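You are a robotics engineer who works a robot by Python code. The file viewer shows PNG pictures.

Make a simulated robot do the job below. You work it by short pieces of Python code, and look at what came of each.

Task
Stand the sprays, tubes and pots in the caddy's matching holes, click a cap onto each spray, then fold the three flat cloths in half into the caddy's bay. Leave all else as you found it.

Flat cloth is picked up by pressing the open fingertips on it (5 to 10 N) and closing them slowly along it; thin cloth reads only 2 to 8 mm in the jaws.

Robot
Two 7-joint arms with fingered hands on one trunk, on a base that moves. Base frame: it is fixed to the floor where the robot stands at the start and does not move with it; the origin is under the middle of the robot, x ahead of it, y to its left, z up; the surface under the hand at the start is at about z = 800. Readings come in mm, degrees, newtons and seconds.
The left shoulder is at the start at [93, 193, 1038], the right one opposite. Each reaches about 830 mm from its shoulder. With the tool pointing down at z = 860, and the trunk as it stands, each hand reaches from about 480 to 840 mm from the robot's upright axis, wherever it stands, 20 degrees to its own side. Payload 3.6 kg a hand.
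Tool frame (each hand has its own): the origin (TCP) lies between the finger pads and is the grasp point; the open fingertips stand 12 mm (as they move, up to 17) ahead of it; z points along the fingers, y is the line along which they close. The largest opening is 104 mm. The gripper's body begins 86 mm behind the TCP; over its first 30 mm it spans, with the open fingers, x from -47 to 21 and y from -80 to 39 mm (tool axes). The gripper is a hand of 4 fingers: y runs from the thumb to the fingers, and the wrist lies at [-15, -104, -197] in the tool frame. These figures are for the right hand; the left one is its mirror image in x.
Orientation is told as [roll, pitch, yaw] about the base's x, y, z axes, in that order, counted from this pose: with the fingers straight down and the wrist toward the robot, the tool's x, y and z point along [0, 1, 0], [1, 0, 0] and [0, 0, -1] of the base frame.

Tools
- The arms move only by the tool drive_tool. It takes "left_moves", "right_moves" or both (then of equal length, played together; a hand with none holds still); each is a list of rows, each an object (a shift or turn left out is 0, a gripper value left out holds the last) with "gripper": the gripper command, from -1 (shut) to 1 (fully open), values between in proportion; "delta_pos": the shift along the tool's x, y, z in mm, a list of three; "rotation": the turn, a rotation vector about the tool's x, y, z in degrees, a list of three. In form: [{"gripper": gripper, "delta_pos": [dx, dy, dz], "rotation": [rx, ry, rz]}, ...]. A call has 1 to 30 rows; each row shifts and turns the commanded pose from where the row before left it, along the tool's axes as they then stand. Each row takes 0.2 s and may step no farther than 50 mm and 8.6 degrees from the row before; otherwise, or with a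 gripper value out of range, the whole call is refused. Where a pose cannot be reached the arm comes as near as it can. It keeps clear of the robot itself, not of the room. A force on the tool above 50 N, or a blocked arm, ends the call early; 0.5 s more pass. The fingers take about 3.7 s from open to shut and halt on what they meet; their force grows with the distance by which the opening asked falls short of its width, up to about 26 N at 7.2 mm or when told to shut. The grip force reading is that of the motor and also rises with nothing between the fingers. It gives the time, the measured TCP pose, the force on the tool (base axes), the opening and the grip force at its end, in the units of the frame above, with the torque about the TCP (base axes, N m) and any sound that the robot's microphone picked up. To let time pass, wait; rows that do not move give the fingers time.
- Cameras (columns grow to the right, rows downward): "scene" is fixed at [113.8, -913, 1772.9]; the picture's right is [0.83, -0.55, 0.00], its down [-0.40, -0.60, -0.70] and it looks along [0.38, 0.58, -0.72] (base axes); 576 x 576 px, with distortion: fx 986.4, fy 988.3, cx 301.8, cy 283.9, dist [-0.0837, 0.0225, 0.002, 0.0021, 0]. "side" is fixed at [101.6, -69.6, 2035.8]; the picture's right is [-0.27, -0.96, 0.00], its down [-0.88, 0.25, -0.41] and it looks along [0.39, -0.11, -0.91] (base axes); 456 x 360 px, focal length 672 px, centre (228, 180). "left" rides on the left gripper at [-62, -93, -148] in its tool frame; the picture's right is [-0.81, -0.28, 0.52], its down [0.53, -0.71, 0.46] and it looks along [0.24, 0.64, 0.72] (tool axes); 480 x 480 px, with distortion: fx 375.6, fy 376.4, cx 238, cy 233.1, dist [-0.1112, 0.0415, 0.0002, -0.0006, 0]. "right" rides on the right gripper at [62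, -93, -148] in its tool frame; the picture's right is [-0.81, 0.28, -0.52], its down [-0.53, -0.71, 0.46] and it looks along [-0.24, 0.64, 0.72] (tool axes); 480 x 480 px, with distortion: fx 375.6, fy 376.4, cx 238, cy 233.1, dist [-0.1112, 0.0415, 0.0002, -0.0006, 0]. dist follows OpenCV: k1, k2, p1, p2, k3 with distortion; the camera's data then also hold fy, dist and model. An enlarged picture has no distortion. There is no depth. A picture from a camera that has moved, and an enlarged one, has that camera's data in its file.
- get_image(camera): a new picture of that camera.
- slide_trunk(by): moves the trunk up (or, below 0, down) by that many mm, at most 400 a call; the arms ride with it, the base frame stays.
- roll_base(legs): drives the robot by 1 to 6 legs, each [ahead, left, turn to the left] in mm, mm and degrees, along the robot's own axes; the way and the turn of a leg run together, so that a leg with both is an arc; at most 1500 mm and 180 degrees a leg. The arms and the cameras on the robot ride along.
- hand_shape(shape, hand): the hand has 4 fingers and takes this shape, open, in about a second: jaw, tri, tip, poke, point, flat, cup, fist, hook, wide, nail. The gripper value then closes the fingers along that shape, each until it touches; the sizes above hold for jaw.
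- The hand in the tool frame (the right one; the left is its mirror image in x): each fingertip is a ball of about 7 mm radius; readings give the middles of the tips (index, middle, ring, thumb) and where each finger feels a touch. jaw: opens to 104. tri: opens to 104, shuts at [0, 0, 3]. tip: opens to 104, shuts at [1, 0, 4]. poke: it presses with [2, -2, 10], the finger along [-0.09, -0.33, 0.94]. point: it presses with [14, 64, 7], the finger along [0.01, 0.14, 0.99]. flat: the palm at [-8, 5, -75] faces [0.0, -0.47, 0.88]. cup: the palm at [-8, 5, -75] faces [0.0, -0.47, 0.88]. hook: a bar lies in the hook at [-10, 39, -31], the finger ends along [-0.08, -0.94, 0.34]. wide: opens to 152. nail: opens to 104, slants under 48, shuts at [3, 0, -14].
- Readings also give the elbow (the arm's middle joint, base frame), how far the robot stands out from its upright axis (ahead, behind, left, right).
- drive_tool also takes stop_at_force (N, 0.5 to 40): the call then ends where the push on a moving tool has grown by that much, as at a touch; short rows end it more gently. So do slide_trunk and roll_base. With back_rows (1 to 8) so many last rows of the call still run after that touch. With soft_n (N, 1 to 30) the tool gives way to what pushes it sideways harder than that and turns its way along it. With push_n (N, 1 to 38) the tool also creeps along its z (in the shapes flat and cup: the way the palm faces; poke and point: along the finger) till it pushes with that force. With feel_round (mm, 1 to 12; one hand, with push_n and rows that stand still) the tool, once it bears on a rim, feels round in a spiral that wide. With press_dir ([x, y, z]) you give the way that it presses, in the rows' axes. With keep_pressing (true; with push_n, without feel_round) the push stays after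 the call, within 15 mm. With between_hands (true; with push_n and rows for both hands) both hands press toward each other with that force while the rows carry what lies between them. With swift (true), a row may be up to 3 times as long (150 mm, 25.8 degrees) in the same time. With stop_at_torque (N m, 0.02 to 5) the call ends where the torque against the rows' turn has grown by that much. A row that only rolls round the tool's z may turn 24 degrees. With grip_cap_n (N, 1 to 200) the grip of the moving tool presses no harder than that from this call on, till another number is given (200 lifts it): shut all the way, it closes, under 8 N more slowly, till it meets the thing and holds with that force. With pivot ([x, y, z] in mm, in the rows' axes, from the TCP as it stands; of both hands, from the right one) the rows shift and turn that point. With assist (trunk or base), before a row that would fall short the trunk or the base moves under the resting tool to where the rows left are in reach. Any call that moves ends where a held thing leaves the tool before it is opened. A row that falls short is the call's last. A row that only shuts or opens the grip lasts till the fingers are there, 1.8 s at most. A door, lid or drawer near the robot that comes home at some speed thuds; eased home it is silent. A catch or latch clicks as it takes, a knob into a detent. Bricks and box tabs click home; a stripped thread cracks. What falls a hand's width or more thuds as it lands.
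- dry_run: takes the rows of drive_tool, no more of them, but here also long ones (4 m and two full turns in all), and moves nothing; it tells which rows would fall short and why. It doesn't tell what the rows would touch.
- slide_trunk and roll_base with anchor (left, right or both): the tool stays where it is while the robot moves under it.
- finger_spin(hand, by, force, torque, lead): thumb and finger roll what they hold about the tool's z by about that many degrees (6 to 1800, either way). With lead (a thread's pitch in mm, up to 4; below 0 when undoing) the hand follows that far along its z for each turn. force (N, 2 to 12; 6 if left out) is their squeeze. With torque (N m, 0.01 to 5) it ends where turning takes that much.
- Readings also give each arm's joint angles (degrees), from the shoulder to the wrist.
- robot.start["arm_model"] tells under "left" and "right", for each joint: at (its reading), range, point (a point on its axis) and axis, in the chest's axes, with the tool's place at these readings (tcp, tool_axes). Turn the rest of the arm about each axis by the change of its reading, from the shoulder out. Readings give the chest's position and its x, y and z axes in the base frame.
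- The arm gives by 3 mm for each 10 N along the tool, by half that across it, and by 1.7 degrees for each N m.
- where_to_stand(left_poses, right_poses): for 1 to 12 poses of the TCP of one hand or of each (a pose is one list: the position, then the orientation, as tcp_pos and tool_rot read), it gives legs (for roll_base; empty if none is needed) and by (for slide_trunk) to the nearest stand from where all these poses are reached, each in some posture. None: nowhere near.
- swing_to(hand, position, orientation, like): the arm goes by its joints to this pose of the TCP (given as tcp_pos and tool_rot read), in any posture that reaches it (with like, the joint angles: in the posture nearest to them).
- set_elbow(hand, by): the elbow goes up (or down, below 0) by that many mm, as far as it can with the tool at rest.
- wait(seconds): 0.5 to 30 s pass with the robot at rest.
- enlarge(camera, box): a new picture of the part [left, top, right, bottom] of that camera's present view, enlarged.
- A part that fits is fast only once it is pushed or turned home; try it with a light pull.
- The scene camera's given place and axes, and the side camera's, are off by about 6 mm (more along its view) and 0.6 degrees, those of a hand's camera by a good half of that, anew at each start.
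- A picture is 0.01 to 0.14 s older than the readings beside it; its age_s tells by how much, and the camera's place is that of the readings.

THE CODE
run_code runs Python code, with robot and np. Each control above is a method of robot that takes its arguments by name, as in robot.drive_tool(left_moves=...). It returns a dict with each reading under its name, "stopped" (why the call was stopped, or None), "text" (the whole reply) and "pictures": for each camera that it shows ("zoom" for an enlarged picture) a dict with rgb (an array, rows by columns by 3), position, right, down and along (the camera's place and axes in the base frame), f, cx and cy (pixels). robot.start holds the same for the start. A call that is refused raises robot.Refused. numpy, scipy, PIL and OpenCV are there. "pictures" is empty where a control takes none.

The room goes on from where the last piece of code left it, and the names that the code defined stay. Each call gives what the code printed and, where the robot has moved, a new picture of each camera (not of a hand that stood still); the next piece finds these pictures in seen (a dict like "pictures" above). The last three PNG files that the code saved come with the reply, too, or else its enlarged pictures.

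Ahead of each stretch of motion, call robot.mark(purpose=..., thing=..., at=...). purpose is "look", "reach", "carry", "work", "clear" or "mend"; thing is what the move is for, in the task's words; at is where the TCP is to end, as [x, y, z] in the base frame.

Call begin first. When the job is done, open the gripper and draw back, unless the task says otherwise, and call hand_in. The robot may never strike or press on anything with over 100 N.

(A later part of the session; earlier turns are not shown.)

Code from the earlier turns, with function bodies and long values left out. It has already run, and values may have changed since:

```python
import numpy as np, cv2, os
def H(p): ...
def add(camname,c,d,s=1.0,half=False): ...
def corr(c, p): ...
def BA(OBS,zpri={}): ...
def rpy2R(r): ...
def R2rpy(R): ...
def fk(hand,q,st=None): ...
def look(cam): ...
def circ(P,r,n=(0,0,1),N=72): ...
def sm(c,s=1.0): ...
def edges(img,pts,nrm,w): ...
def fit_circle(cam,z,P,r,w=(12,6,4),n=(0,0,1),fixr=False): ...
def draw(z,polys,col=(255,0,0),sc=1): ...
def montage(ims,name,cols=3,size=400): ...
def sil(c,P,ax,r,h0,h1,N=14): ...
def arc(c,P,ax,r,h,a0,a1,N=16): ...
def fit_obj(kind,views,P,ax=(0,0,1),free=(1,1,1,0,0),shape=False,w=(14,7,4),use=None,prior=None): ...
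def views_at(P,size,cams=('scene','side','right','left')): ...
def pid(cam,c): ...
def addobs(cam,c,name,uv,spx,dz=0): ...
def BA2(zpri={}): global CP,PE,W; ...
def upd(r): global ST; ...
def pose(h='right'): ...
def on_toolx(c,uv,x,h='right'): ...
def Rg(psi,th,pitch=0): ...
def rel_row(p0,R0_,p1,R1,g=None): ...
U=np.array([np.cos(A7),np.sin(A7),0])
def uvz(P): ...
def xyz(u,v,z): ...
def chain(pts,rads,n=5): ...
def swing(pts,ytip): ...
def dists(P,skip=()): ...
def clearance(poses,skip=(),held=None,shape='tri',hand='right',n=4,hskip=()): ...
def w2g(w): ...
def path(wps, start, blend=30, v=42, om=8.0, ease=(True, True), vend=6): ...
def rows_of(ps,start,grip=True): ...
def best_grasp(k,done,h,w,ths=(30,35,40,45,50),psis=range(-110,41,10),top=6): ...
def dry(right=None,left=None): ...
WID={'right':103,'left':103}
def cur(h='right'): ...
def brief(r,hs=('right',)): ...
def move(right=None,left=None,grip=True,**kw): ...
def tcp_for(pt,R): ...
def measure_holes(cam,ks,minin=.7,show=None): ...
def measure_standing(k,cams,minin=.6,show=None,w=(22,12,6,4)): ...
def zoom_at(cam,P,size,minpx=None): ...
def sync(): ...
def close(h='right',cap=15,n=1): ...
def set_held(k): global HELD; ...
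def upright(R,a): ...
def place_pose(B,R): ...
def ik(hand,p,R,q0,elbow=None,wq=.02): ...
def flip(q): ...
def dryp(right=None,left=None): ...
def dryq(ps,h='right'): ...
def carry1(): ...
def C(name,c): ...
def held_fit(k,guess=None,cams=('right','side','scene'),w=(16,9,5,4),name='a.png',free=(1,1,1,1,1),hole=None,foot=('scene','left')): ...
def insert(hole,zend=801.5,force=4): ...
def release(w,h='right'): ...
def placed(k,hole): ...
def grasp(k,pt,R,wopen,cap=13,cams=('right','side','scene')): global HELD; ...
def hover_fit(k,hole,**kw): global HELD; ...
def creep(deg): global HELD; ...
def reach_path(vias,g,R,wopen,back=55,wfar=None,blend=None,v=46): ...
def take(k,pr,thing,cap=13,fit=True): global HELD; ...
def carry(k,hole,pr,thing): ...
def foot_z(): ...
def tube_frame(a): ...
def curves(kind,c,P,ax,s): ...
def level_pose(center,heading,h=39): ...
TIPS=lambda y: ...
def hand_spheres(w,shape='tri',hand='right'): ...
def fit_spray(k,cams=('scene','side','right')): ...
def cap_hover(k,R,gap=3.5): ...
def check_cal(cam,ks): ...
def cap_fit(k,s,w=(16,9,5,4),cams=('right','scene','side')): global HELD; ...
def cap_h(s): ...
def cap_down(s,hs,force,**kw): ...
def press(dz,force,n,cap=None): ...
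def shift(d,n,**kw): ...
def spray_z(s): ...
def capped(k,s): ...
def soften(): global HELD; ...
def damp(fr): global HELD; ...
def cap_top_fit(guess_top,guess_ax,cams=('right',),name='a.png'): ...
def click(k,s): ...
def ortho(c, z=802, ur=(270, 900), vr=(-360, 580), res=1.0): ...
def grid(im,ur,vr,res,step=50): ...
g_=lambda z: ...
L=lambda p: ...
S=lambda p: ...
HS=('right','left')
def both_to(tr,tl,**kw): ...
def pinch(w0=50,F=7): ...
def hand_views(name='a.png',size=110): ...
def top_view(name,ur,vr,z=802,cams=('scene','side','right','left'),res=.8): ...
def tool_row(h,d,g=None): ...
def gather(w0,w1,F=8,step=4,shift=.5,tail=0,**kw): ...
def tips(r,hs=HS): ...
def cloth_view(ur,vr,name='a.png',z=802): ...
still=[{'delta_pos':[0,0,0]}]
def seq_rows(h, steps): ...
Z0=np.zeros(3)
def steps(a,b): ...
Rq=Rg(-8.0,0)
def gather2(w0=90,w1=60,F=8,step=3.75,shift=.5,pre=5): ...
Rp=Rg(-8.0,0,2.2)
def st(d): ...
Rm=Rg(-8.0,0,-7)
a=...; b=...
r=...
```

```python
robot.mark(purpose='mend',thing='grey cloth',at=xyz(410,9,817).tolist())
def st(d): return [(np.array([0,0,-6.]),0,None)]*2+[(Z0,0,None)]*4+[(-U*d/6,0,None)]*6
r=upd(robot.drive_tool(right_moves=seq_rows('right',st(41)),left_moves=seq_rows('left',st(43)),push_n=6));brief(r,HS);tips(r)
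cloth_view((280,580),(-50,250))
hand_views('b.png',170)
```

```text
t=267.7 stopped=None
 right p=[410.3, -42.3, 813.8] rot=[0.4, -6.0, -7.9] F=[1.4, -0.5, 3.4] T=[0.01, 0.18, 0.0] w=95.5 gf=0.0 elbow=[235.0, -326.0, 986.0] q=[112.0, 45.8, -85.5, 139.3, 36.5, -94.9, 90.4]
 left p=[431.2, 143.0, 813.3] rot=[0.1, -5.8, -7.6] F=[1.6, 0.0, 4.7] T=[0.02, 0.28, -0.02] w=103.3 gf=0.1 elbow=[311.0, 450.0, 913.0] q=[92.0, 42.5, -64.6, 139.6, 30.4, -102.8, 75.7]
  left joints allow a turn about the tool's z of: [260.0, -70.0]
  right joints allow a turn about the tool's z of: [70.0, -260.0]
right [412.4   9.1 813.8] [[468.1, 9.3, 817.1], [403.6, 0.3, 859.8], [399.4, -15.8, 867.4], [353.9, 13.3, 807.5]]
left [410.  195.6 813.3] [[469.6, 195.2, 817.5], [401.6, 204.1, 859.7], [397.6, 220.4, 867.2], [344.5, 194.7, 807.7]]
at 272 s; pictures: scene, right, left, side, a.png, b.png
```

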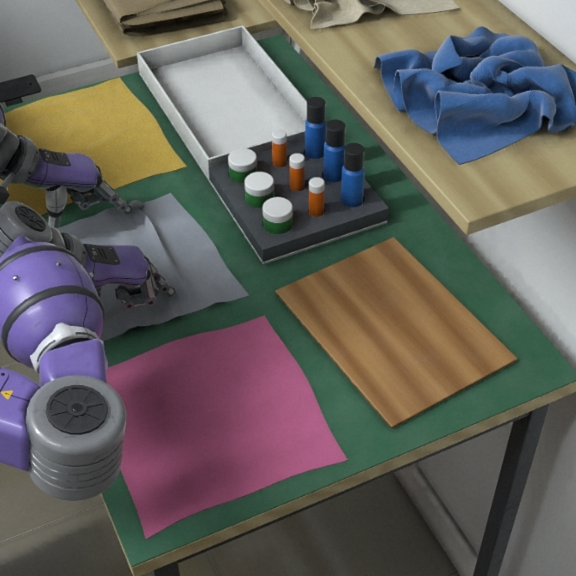

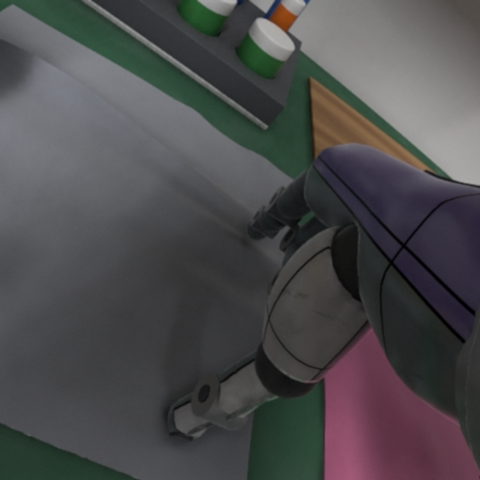

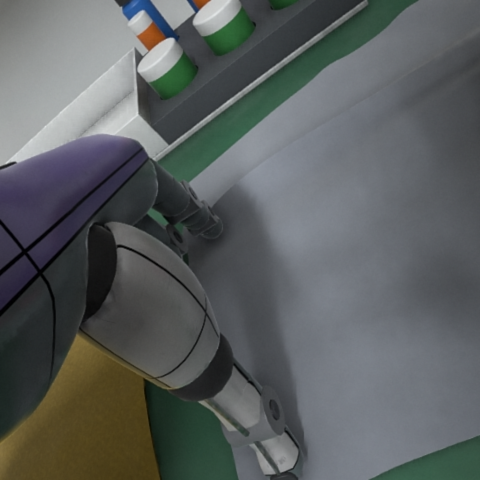

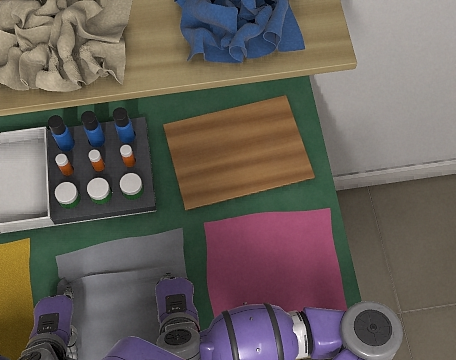

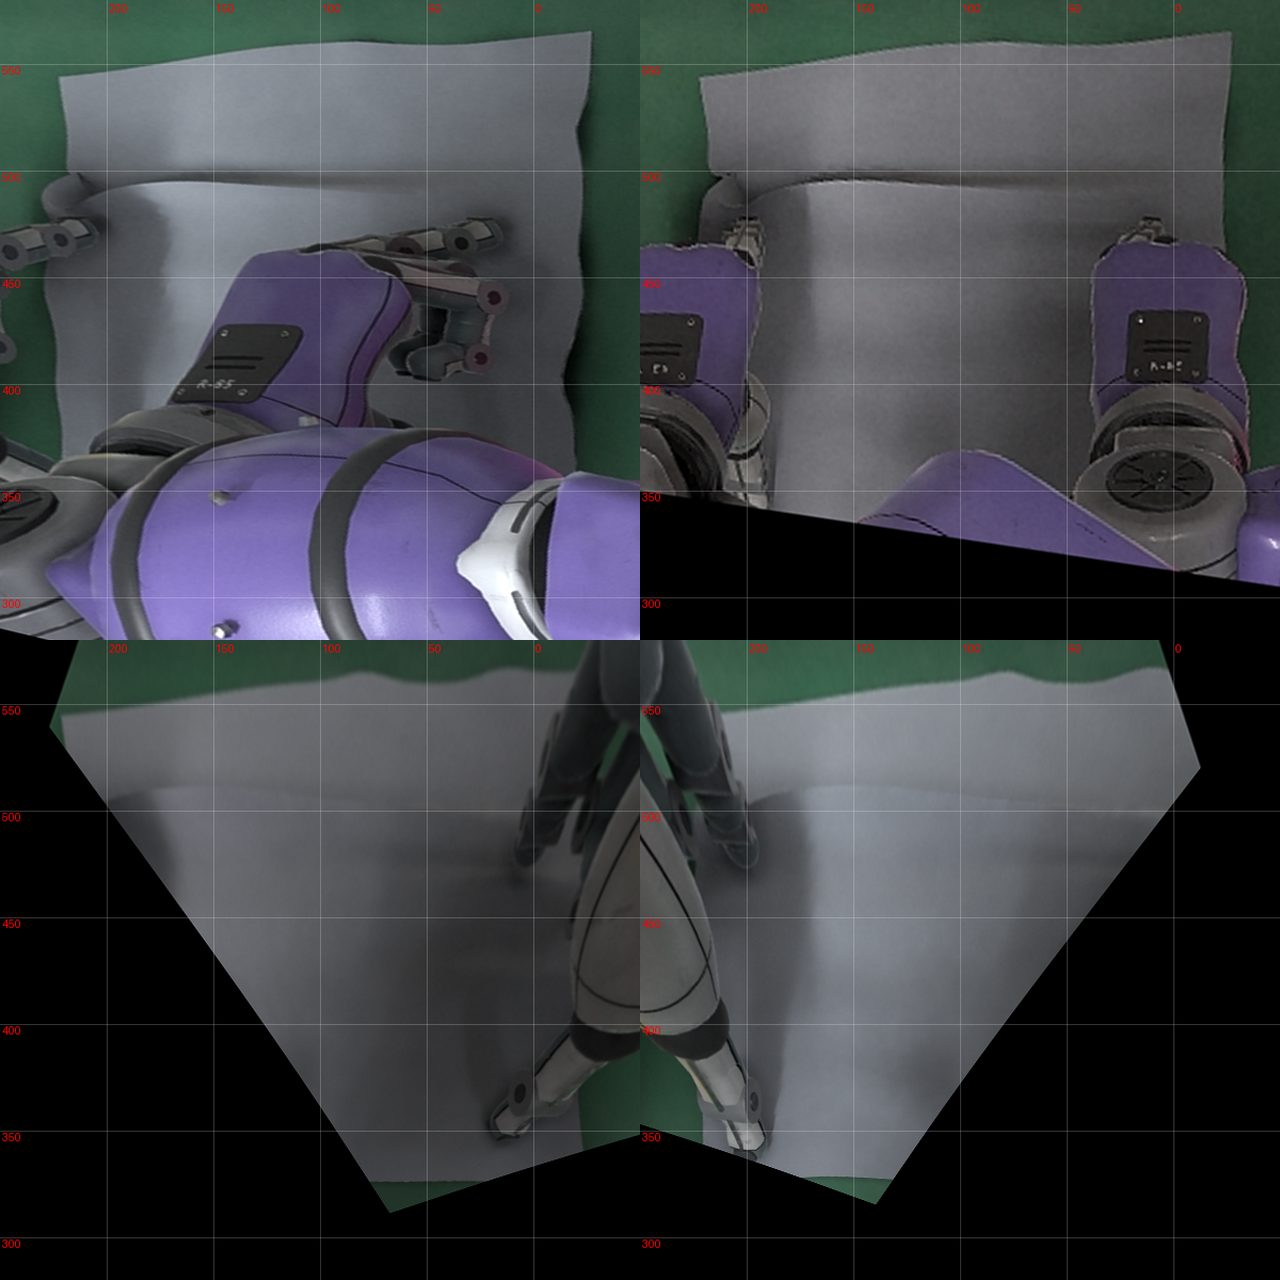

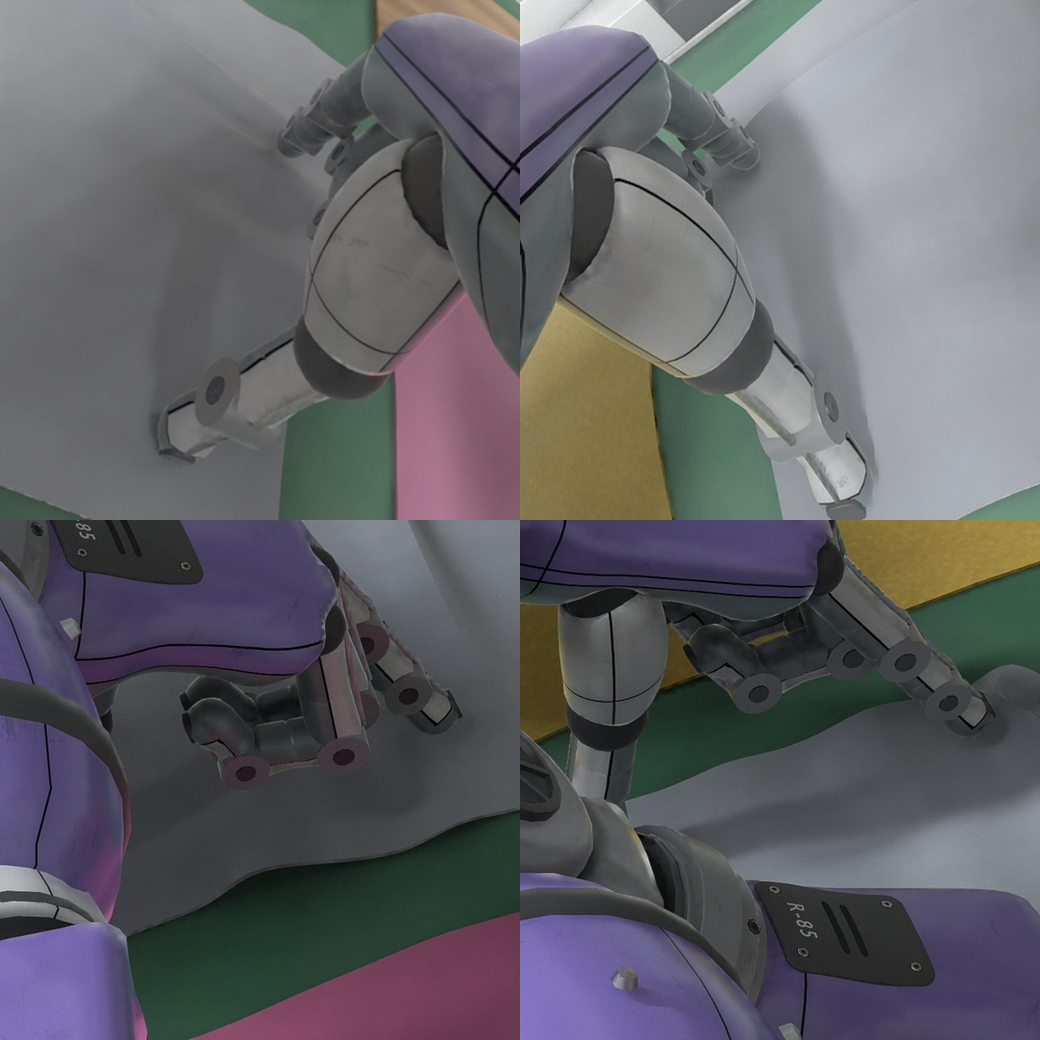

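```python
robot.mark(purpose='reach',thing='grey cloth',at=xyz(446,8,814).tolist())
Rq=Rg(-8.0,0)
a,b=both_to([(xyz(413,9,823),Rg(-8,0,-4),92),(xyz(446,7,823),Rq,32),(xyz(446,7,816),Rq,32)],[(xyz(411,196,823),Rg(-8,0,-4),97),(xyz(449,199,823),Rq,32),(xyz(449,199,816),Rq,32)],blend=4,v=5,vend=3)
print(len(a),dryp(a,b))
r=move(a,b);tips(r);print(r['right_fingertips'],r['left_fingertips'])
r=upd(robot.drive_tool(right_moves=still*7,left_moves=still*7,push_n=7));brief(r,HS);tips(r)
cloth_view((280,580),(-50,250))
hand_views('b.png',110)
```

```text
every row is in reach
11 True
t=275.3 stopped=None
 right p=[443.2, -48.8, 814.6] rot=[-0.3, -0.1, -7.9] F=[0.1, 0.0, 0.3] T=[-0.01, 0.06, 0.0] w=29.4 gf=0.0 elbow=[242.0, -321.0, 991.0] q=[113.2, 44.3, -82.2, 128.8, 45.4, -90.7, 82.5]
 left p=[470.1, 141.7, 814.8] rot=[0.1, -0.7, -8.1] F=[0.0, -0.2, 0.3] T=[0.03, 0.03, 0.01] w=31.1 gf=0.1 elbow=[320.0, 443.0, 921.0] q=[94.3, 40.8, -60.9, 128.7, 38.2, -98.6, 68.7]
  left joints allow a turn about the tool's z of: [230.0, -100.0]
  right joints allow a turn about the tool's z of: [90.0, -240.0]
right [445.8   6.7 814.6] [[469.3, 6.5, 810.3], [441.8, -1.6, 861.3], [438.4, -17.6, 869.5], [421.1, 7.4, 812.6]]
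left [448.8 199.1 814.8] [[469.4, 197.6, 811.4], [444.6, 207.7, 861.8], [441.3, 223.9, 870.0], [426.6, 199.6, 811.4]]
[[0.1, 23.5, 4.3], [-8.6, -3.8, -46.7], [-24.7, -7.0, -54.8], [0.3, -24.7, 2.0]] [[-1.2, 20.6, 3.6], [8.6, -3.8, -47.0], [24.8, -7.2, -55.2], [0.1, -22.3, 3.1]]
t=277.2 stopped=None
 right p=[441.8, -48.3, 811.1] rot=[-0.2, -0.1, -7.9] F=[-1.9, 0.0, 4.1] T=[0.03, 0.08, 0.01] w=28.8 gf=3.6 elbow=[242.0, -321.0, 989.0] q=[112.7, 44.3, -82.4, 128.8, 44.8, -90.5, 82.6]
 left p=[469.0, 141.4, 811.8] rot=[0.0, -0.6, -8.1] F=[-3.4, -0.1, 5.4] T=[0.09, 0.14, 0.04] w=34.2 gf=5.2 elbow=[319.0, 443.0, 919.0] q=[93.9, 40.8, -61.1, 128.6, 37.8, -98.3, 68.7]
  left_mean force: [-0.55, -0.17, 5.67]
  right_mean force: [-1.1, -0.29, 5.77]
  left joints allow a turn about the tool's z of: [230.0, -90.0]
  right joints allow a turn about the tool's z of: [90.0, -240.0]
right [444.4   7.1 811.1] [[458.8, 7.9, 808.3], [440.1, -1.0, 862.3], [437.0, -18.4, 871.0], [428.2, 6.4, 809.6]]
left [447.8 198.7 811.8] [[468.7, 197.1, 809.4], [443.4, 208.1, 860.1], [440.4, 223.6, 866.9], [425.5, 199.1, 808.5]]
at 278 s; pictures: scene, right, left, side, a.png, b.png
```

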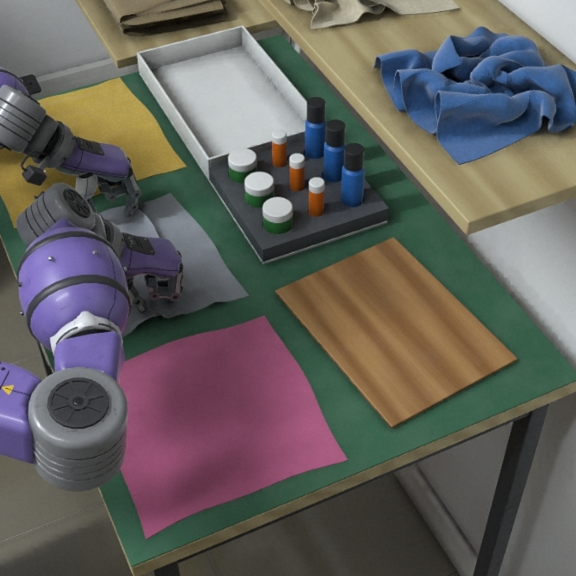

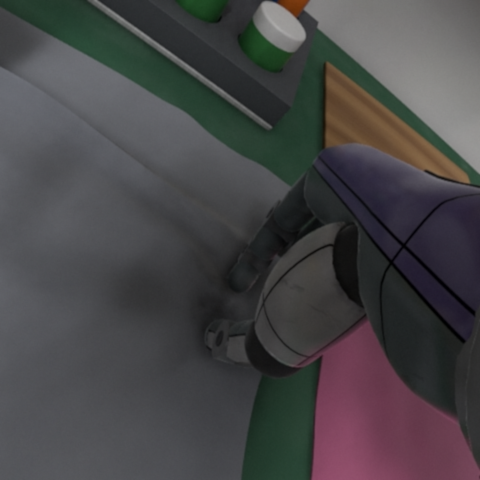

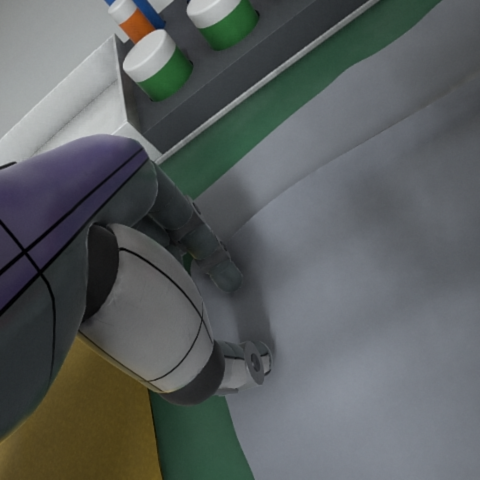

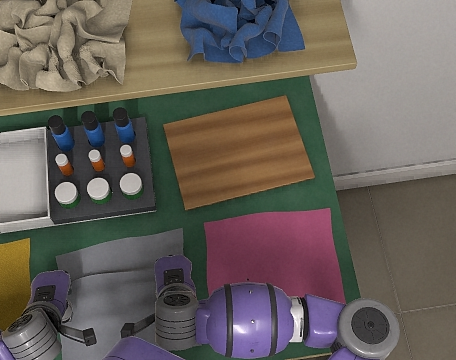

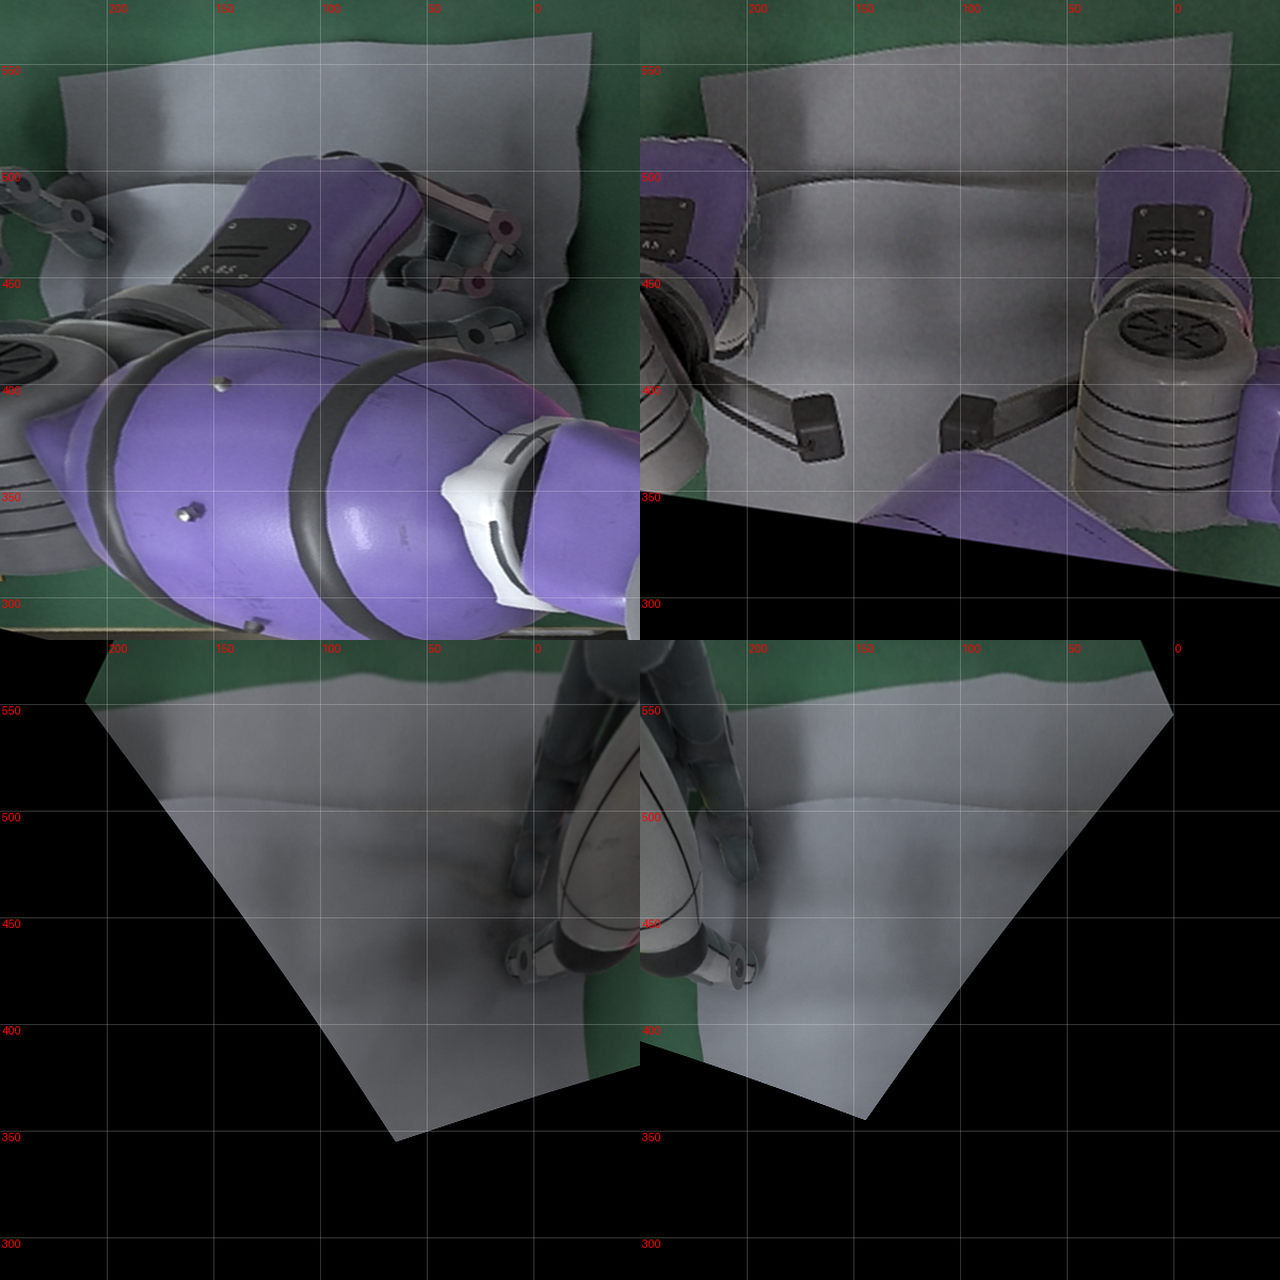

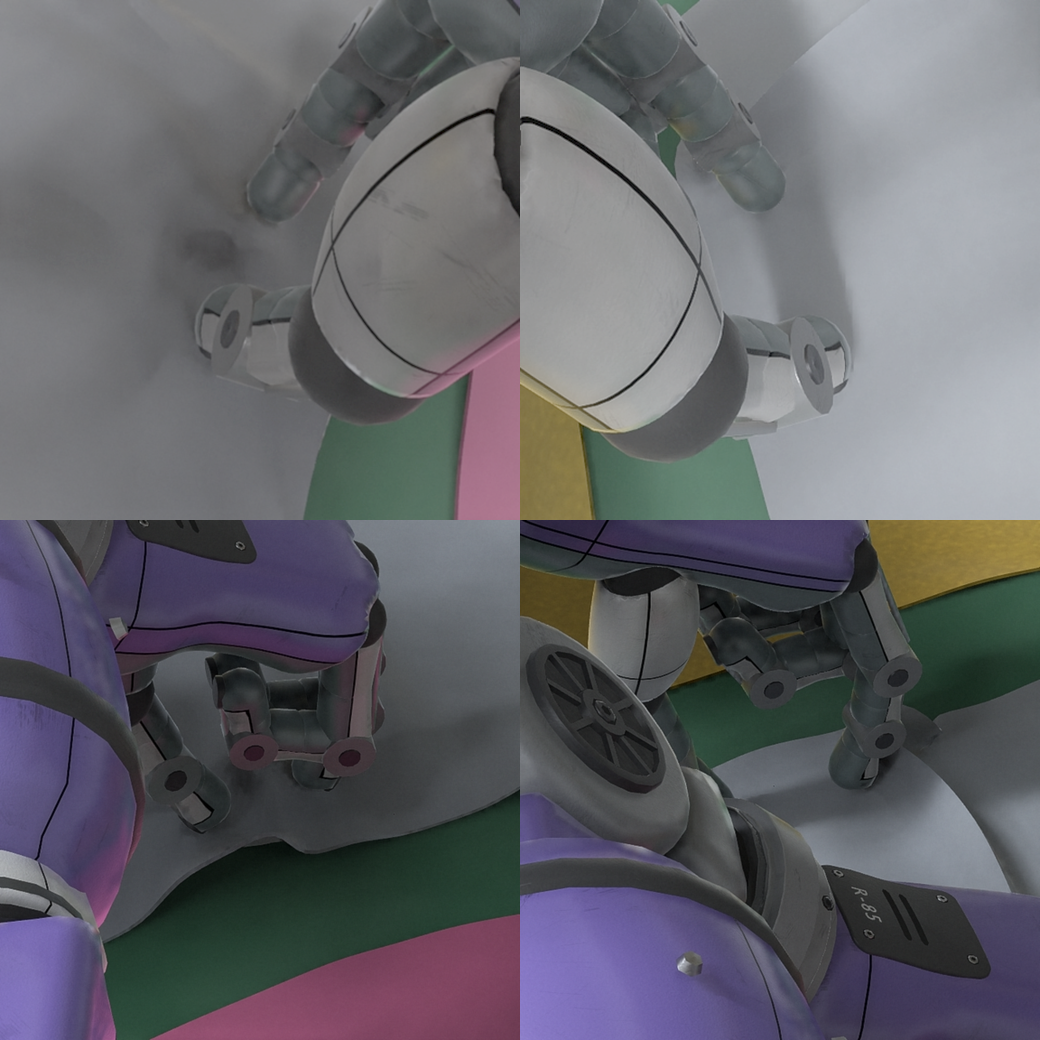

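```python
robot.mark(purpose='work',thing='grey cloth',at=xyz(445,7,812).tolist())
rows=[{'gripper':-1}]*2
r=upd(robot.drive_tool(right_moves=rows,left_moves=rows,push_n=7,grip_cap_n=7));brief(r,HS);tips(r)
print(r['right_fingertips'],r['left_fingertips'])
cloth_view((280,580),(-50,250))
hand_views('b.png',110)
```

```text
t=280.0 stopped=None
 right p=[441.1, -48.0, 811.4] rot=[-0.2, -0.1, -7.9] F=[-3.7, 0.8, 8.0] T=[-0.01, 0.17, -0.02] w=12.3 gf=7.0 elbow=[242.0, -321.0, 989.0] q=[112.6, 44.3, -82.3, 128.8, 44.8, -90.5, 82.6]
 left p=[467.6, 141.1, 812.3] rot=[-0.1, -0.6, -8.1] F=[-4.3, -0.2, 8.4] T=[0.01, 0.21, 0.03] w=0.0 gf=6.8 elbow=[319.0, 442.0, 919.0] q=[93.8, 40.8, -61.0, 128.6, 37.9, -98.4, 68.7]
  left_mean force: [-4.17, -0.07, 7.79]
  left_touch: [None, None, None, [-3.1, -20.2, 11.6]]
  right_mean force: [-3.52, 0.58, 7.04]
  left joints allow a turn about the tool's z of: [230.0, -90.0]
  right joints allow a turn about the tool's z of: [90.0, -240.0]
right [443.6   7.3 811.4] [[451.7, 8.1, 809.4], [442.4, -1.7, 870.4], [439.5, -17.9, 877.4], [435.3, 6.6, 809.0]]
left [446.4 198.2 812.3] [[444.1, 194.8, 810.9], [441.2, 207.4, 865.5], [440.2, 222.9, 874.2], [429.7, 198.4, 809.0]]
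[[0.9, 8.0, 2.0], [-9.2, -1.0, -59.0], [-25.5, -3.7, -65.9], [-0.8, -8.3, 2.4]] [[-3.4, -2.3, 1.4], [9.0, -4.8, -53.3], [24.5, -6.0, -62.0], [-0.1, -16.7, 3.1]]
at 280 s; pictures: scene, right, left, side, a.png, b.png
```

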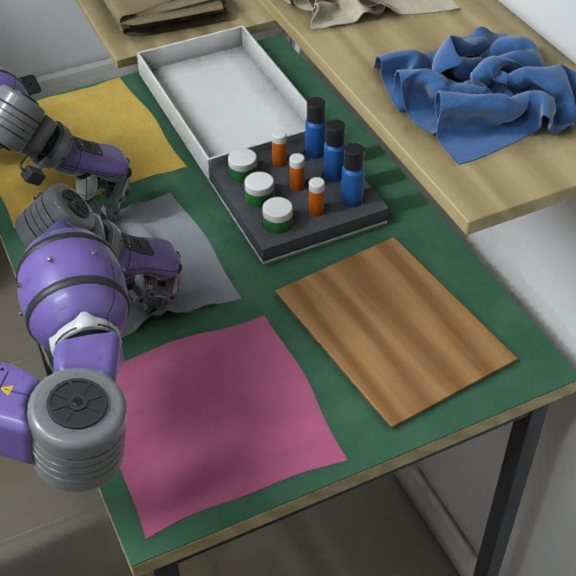

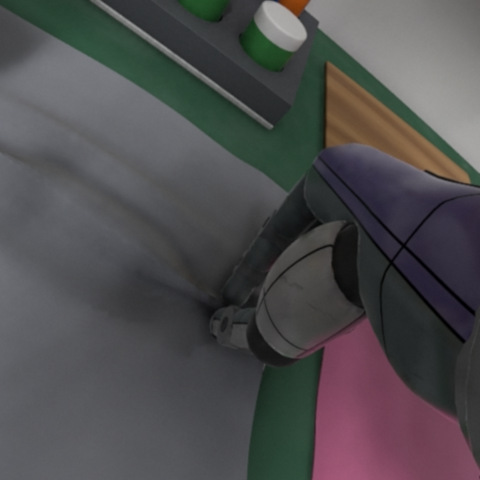

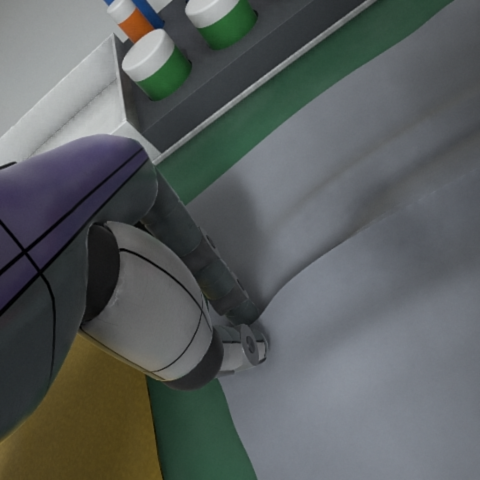

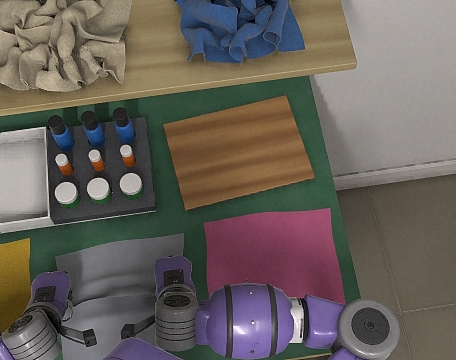

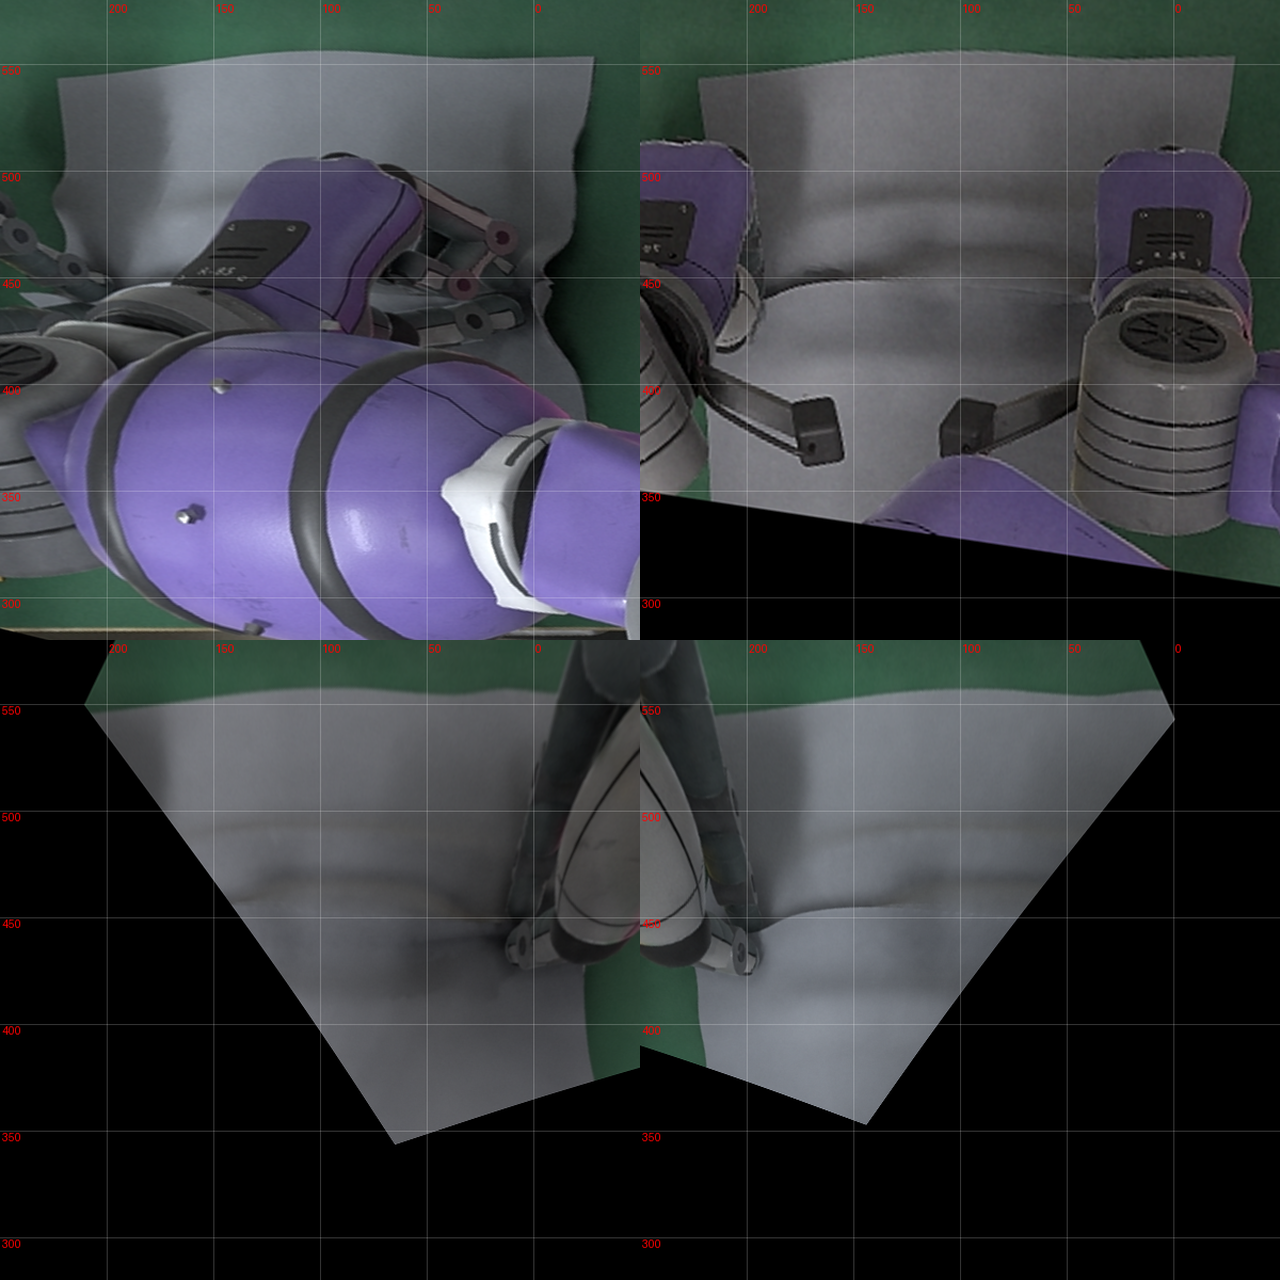

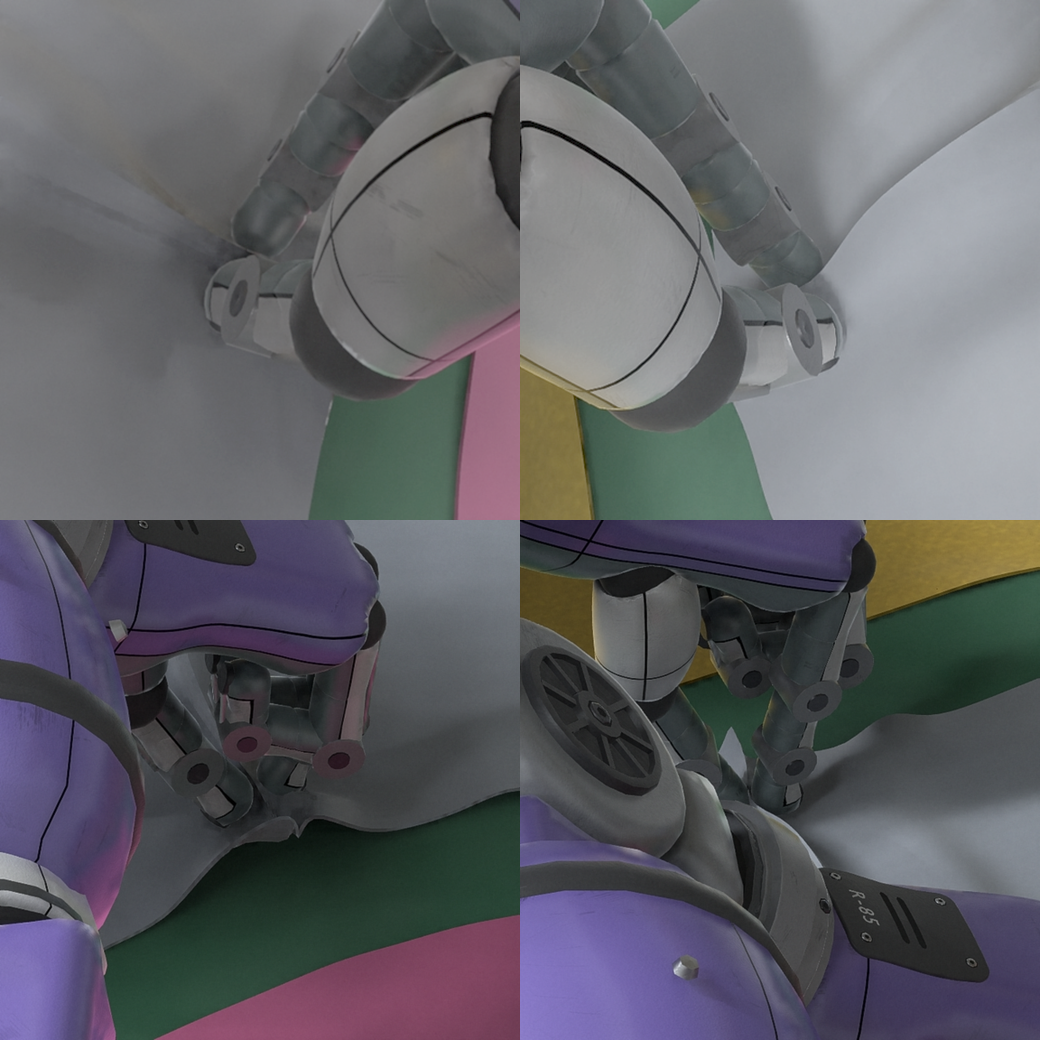

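```python
robot.mark(purpose='carry',thing='grey cloth',at=xyz(444,7,838).tolist())
rows=[{'gripper':-1}]
r=upd(robot.drive_tool(right_moves=rows,left_moves=rows,push_n=5,grip_cap_n=16));brief(r,HS);tips(r)
rows=[{'gripper':-1,'delta_pos':[0,0,-d]} for d in(3,5,7,7,5)]
r=upd(robot.drive_tool(right_moves=rows,left_moves=rows));brief(r,HS);tips(r)
WID.update(right=0,left=0)
hand_views('b.png',130)
```

```text
t=280.8 stopped=None
 right p=[441.6, -48.0, 811.6] rot=[-0.2, -0.2, -7.9] F=[-1.5, 2.1, 5.4] T=[-0.02, 0.12, -0.02] w=9.8 gf=15.8 elbow=[242.0, -321.0, 989.0] q=[112.6, 44.4, -82.3, 128.8, 44.8, -90.5, 82.6]
 left p=[467.6, 141.0, 812.3] rot=[-0.2, -0.5, -8.2] F=[-4.7, -0.2, 6.9] T=[0.01, 0.15, 0.03] w=0.0 gf=16.2 elbow=[319.0, 443.0, 918.0] q=[93.8, 40.8, -60.9, 128.7, 38.1, -98.4, 68.7]
  left joints allow a turn about the tool's z of: [230.0, -90.0]
  right joints allow a turn about the tool's z of: [90.0, -240.0]
right [444.1   7.3 811.6] [[451.3, 8.9, 809.5], [442.0, 0.2, 869.8], [439.9, -17.9, 877.6], [435.8, 7.9, 809.7]]
left [446.4 198.1 812.3] [[445.7, 196.1, 809.5], [443.8, 207.4, 870.3], [442.8, 223.6, 876.6], [432.9, 199.0, 809.0]]
t=282.2 stopped=None
 right p=[442.6, -48.5, 836.2] rot=[-0.2, -0.2, -7.9] F=[0.0, 0.5, -0.2] T=[-0.05, -0.01, -0.02] w=9.2 gf=15.8 elbow=[244.0, -320.0, 1000.0] q=[115.0, 44.1, -79.6, 129.2, 48.6, -92.8, 81.6]
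 left p=[469.2, 141.6, 836.3] rot=[0.0, -0.6, -8.1] F=[-0.2, -0.4, 0.1] T=[0.01, -0.01, 0.01] w=0.0 gf=15.6 elbow=[326.0, 439.0, 928.0] q=[96.3, 40.1, -58.6, 129.0, 41.3, -101.4, 68.2]
  left joints allow a turn about the tool's z of: [230.0, -100.0]
  right joints allow a turn about the tool's z of: [120.0, -240.0]
right [445.2   7.  836.2] [[452.3, 8.6, 834.1], [442.8, -0.7, 895.3], [440.9, -18.2, 902.2], [436.8, 7.6, 834.3]]
left [447.9 198.9 836.3] [[447.2, 196.9, 833.5], [445.2, 207.9, 894.4], [443.4, 223.5, 902.3], [434.4, 199.8, 833.0]]
at 282 s; pictures: scene, right, left, side, b.png
```

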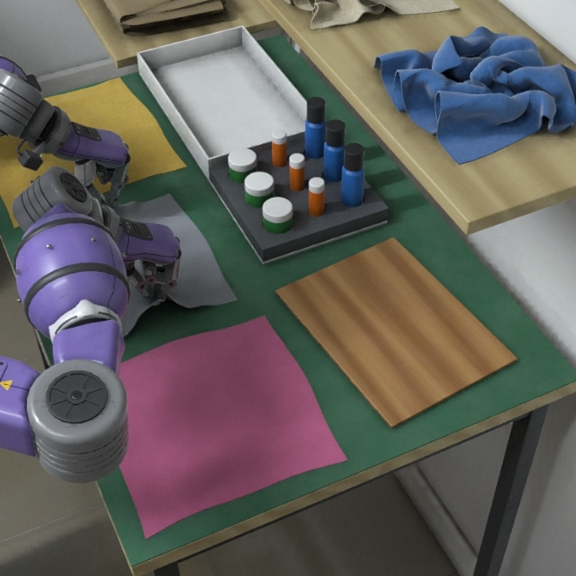

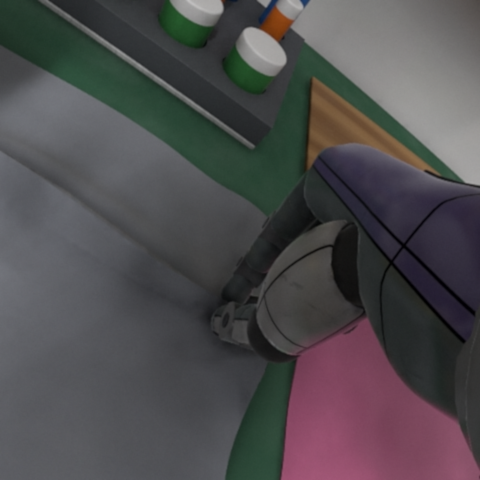

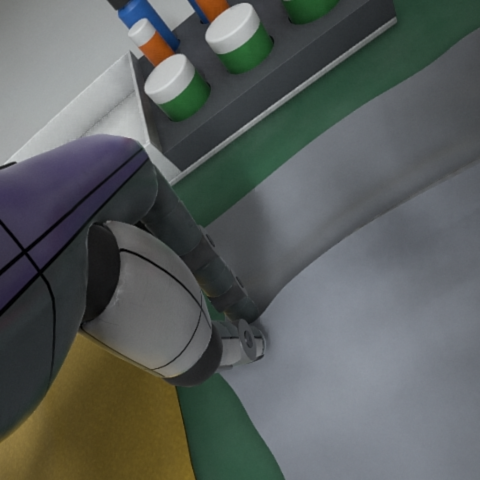

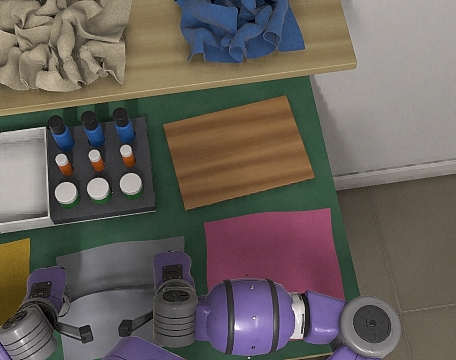

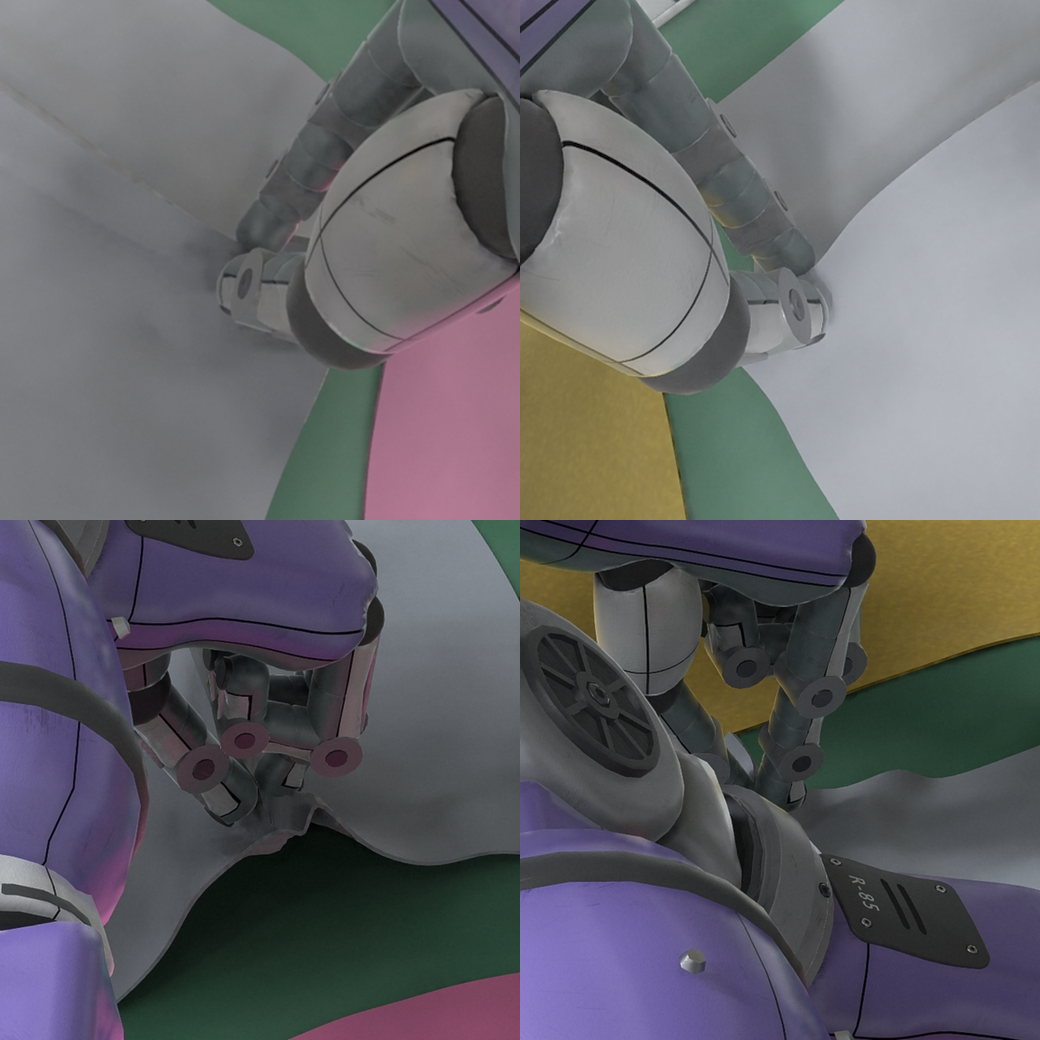

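```python
robot.mark(purpose='carry',thing='grey cloth',at=xyz(452,7,955).tolist())
Rl=Rg(-7.5,0,-4)
a,b=both_to([(xyz(446,7,900),Rg(-7.8,0,-1),0),(xyz(450,7,955),Rl,0)],[(xyz(451,199,900),Rg(-7.8,0,-1),0),(xyz(457,199,955),Rl,0)],blend=20,v=17,vend=4)
print(len(a),dryp(a,b))
r=move(a,b,grip=False);tips(r)
z1=zoom_at('scene',xyz(450,100,880),330);z2=zoom_at('side',xyz(450,100,880),330)
montage([z1['rgb'],z2['rgb'],g_(look('right')),g_(look('left'))],'a.png',2,640)
```

```text
every row is in reach
9 True
t=284.5 stopped=None
 right p=[447.6, -49.5, 955.3] rot=[-0.1, -3.9, -7.6] F=[0.1, 0.3, -0.3] T=[-0.02, 0.0, -0.01] w=9.2 gf=15.7 elbow=[253.0, -315.0, 1061.0] q=[128.1, 42.4, -70.7, 127.0, 62.7, -100.1, 77.9]
 left p=[478.6, 140.9, 954.8] rot=[-0.2, -3.4, -7.6] F=[-0.2, -0.4, -0.1] T=[0.01, 0.01, 0.02] w=0.0 gf=15.9 elbow=[349.0, 440.0, 1038.0] q=[122.2, 41.2, -64.1, 125.3, 60.5, -102.3, 72.9]
  left joints allow a turn about the tool's z of: [220.0, -130.0]
  right joints allow a turn about the tool's z of: [120.0, -230.0]
right [450.3   6.6 955.3] [[457.5, 8.2, 953.7], [444.1, -1.2, 1014.1], [441.9, -18.7, 1020.8], [442.0, 7.2, 952.8]]
left [457.3 199.4 954.8] [[456.8, 197.4, 952.0], [451.7, 208.6, 1012.6], [449.4, 224.2, 1020.3], [444.0, 200.2, 950.8]]
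at 286 s; pictures: scene, right, left, side, a.png
```

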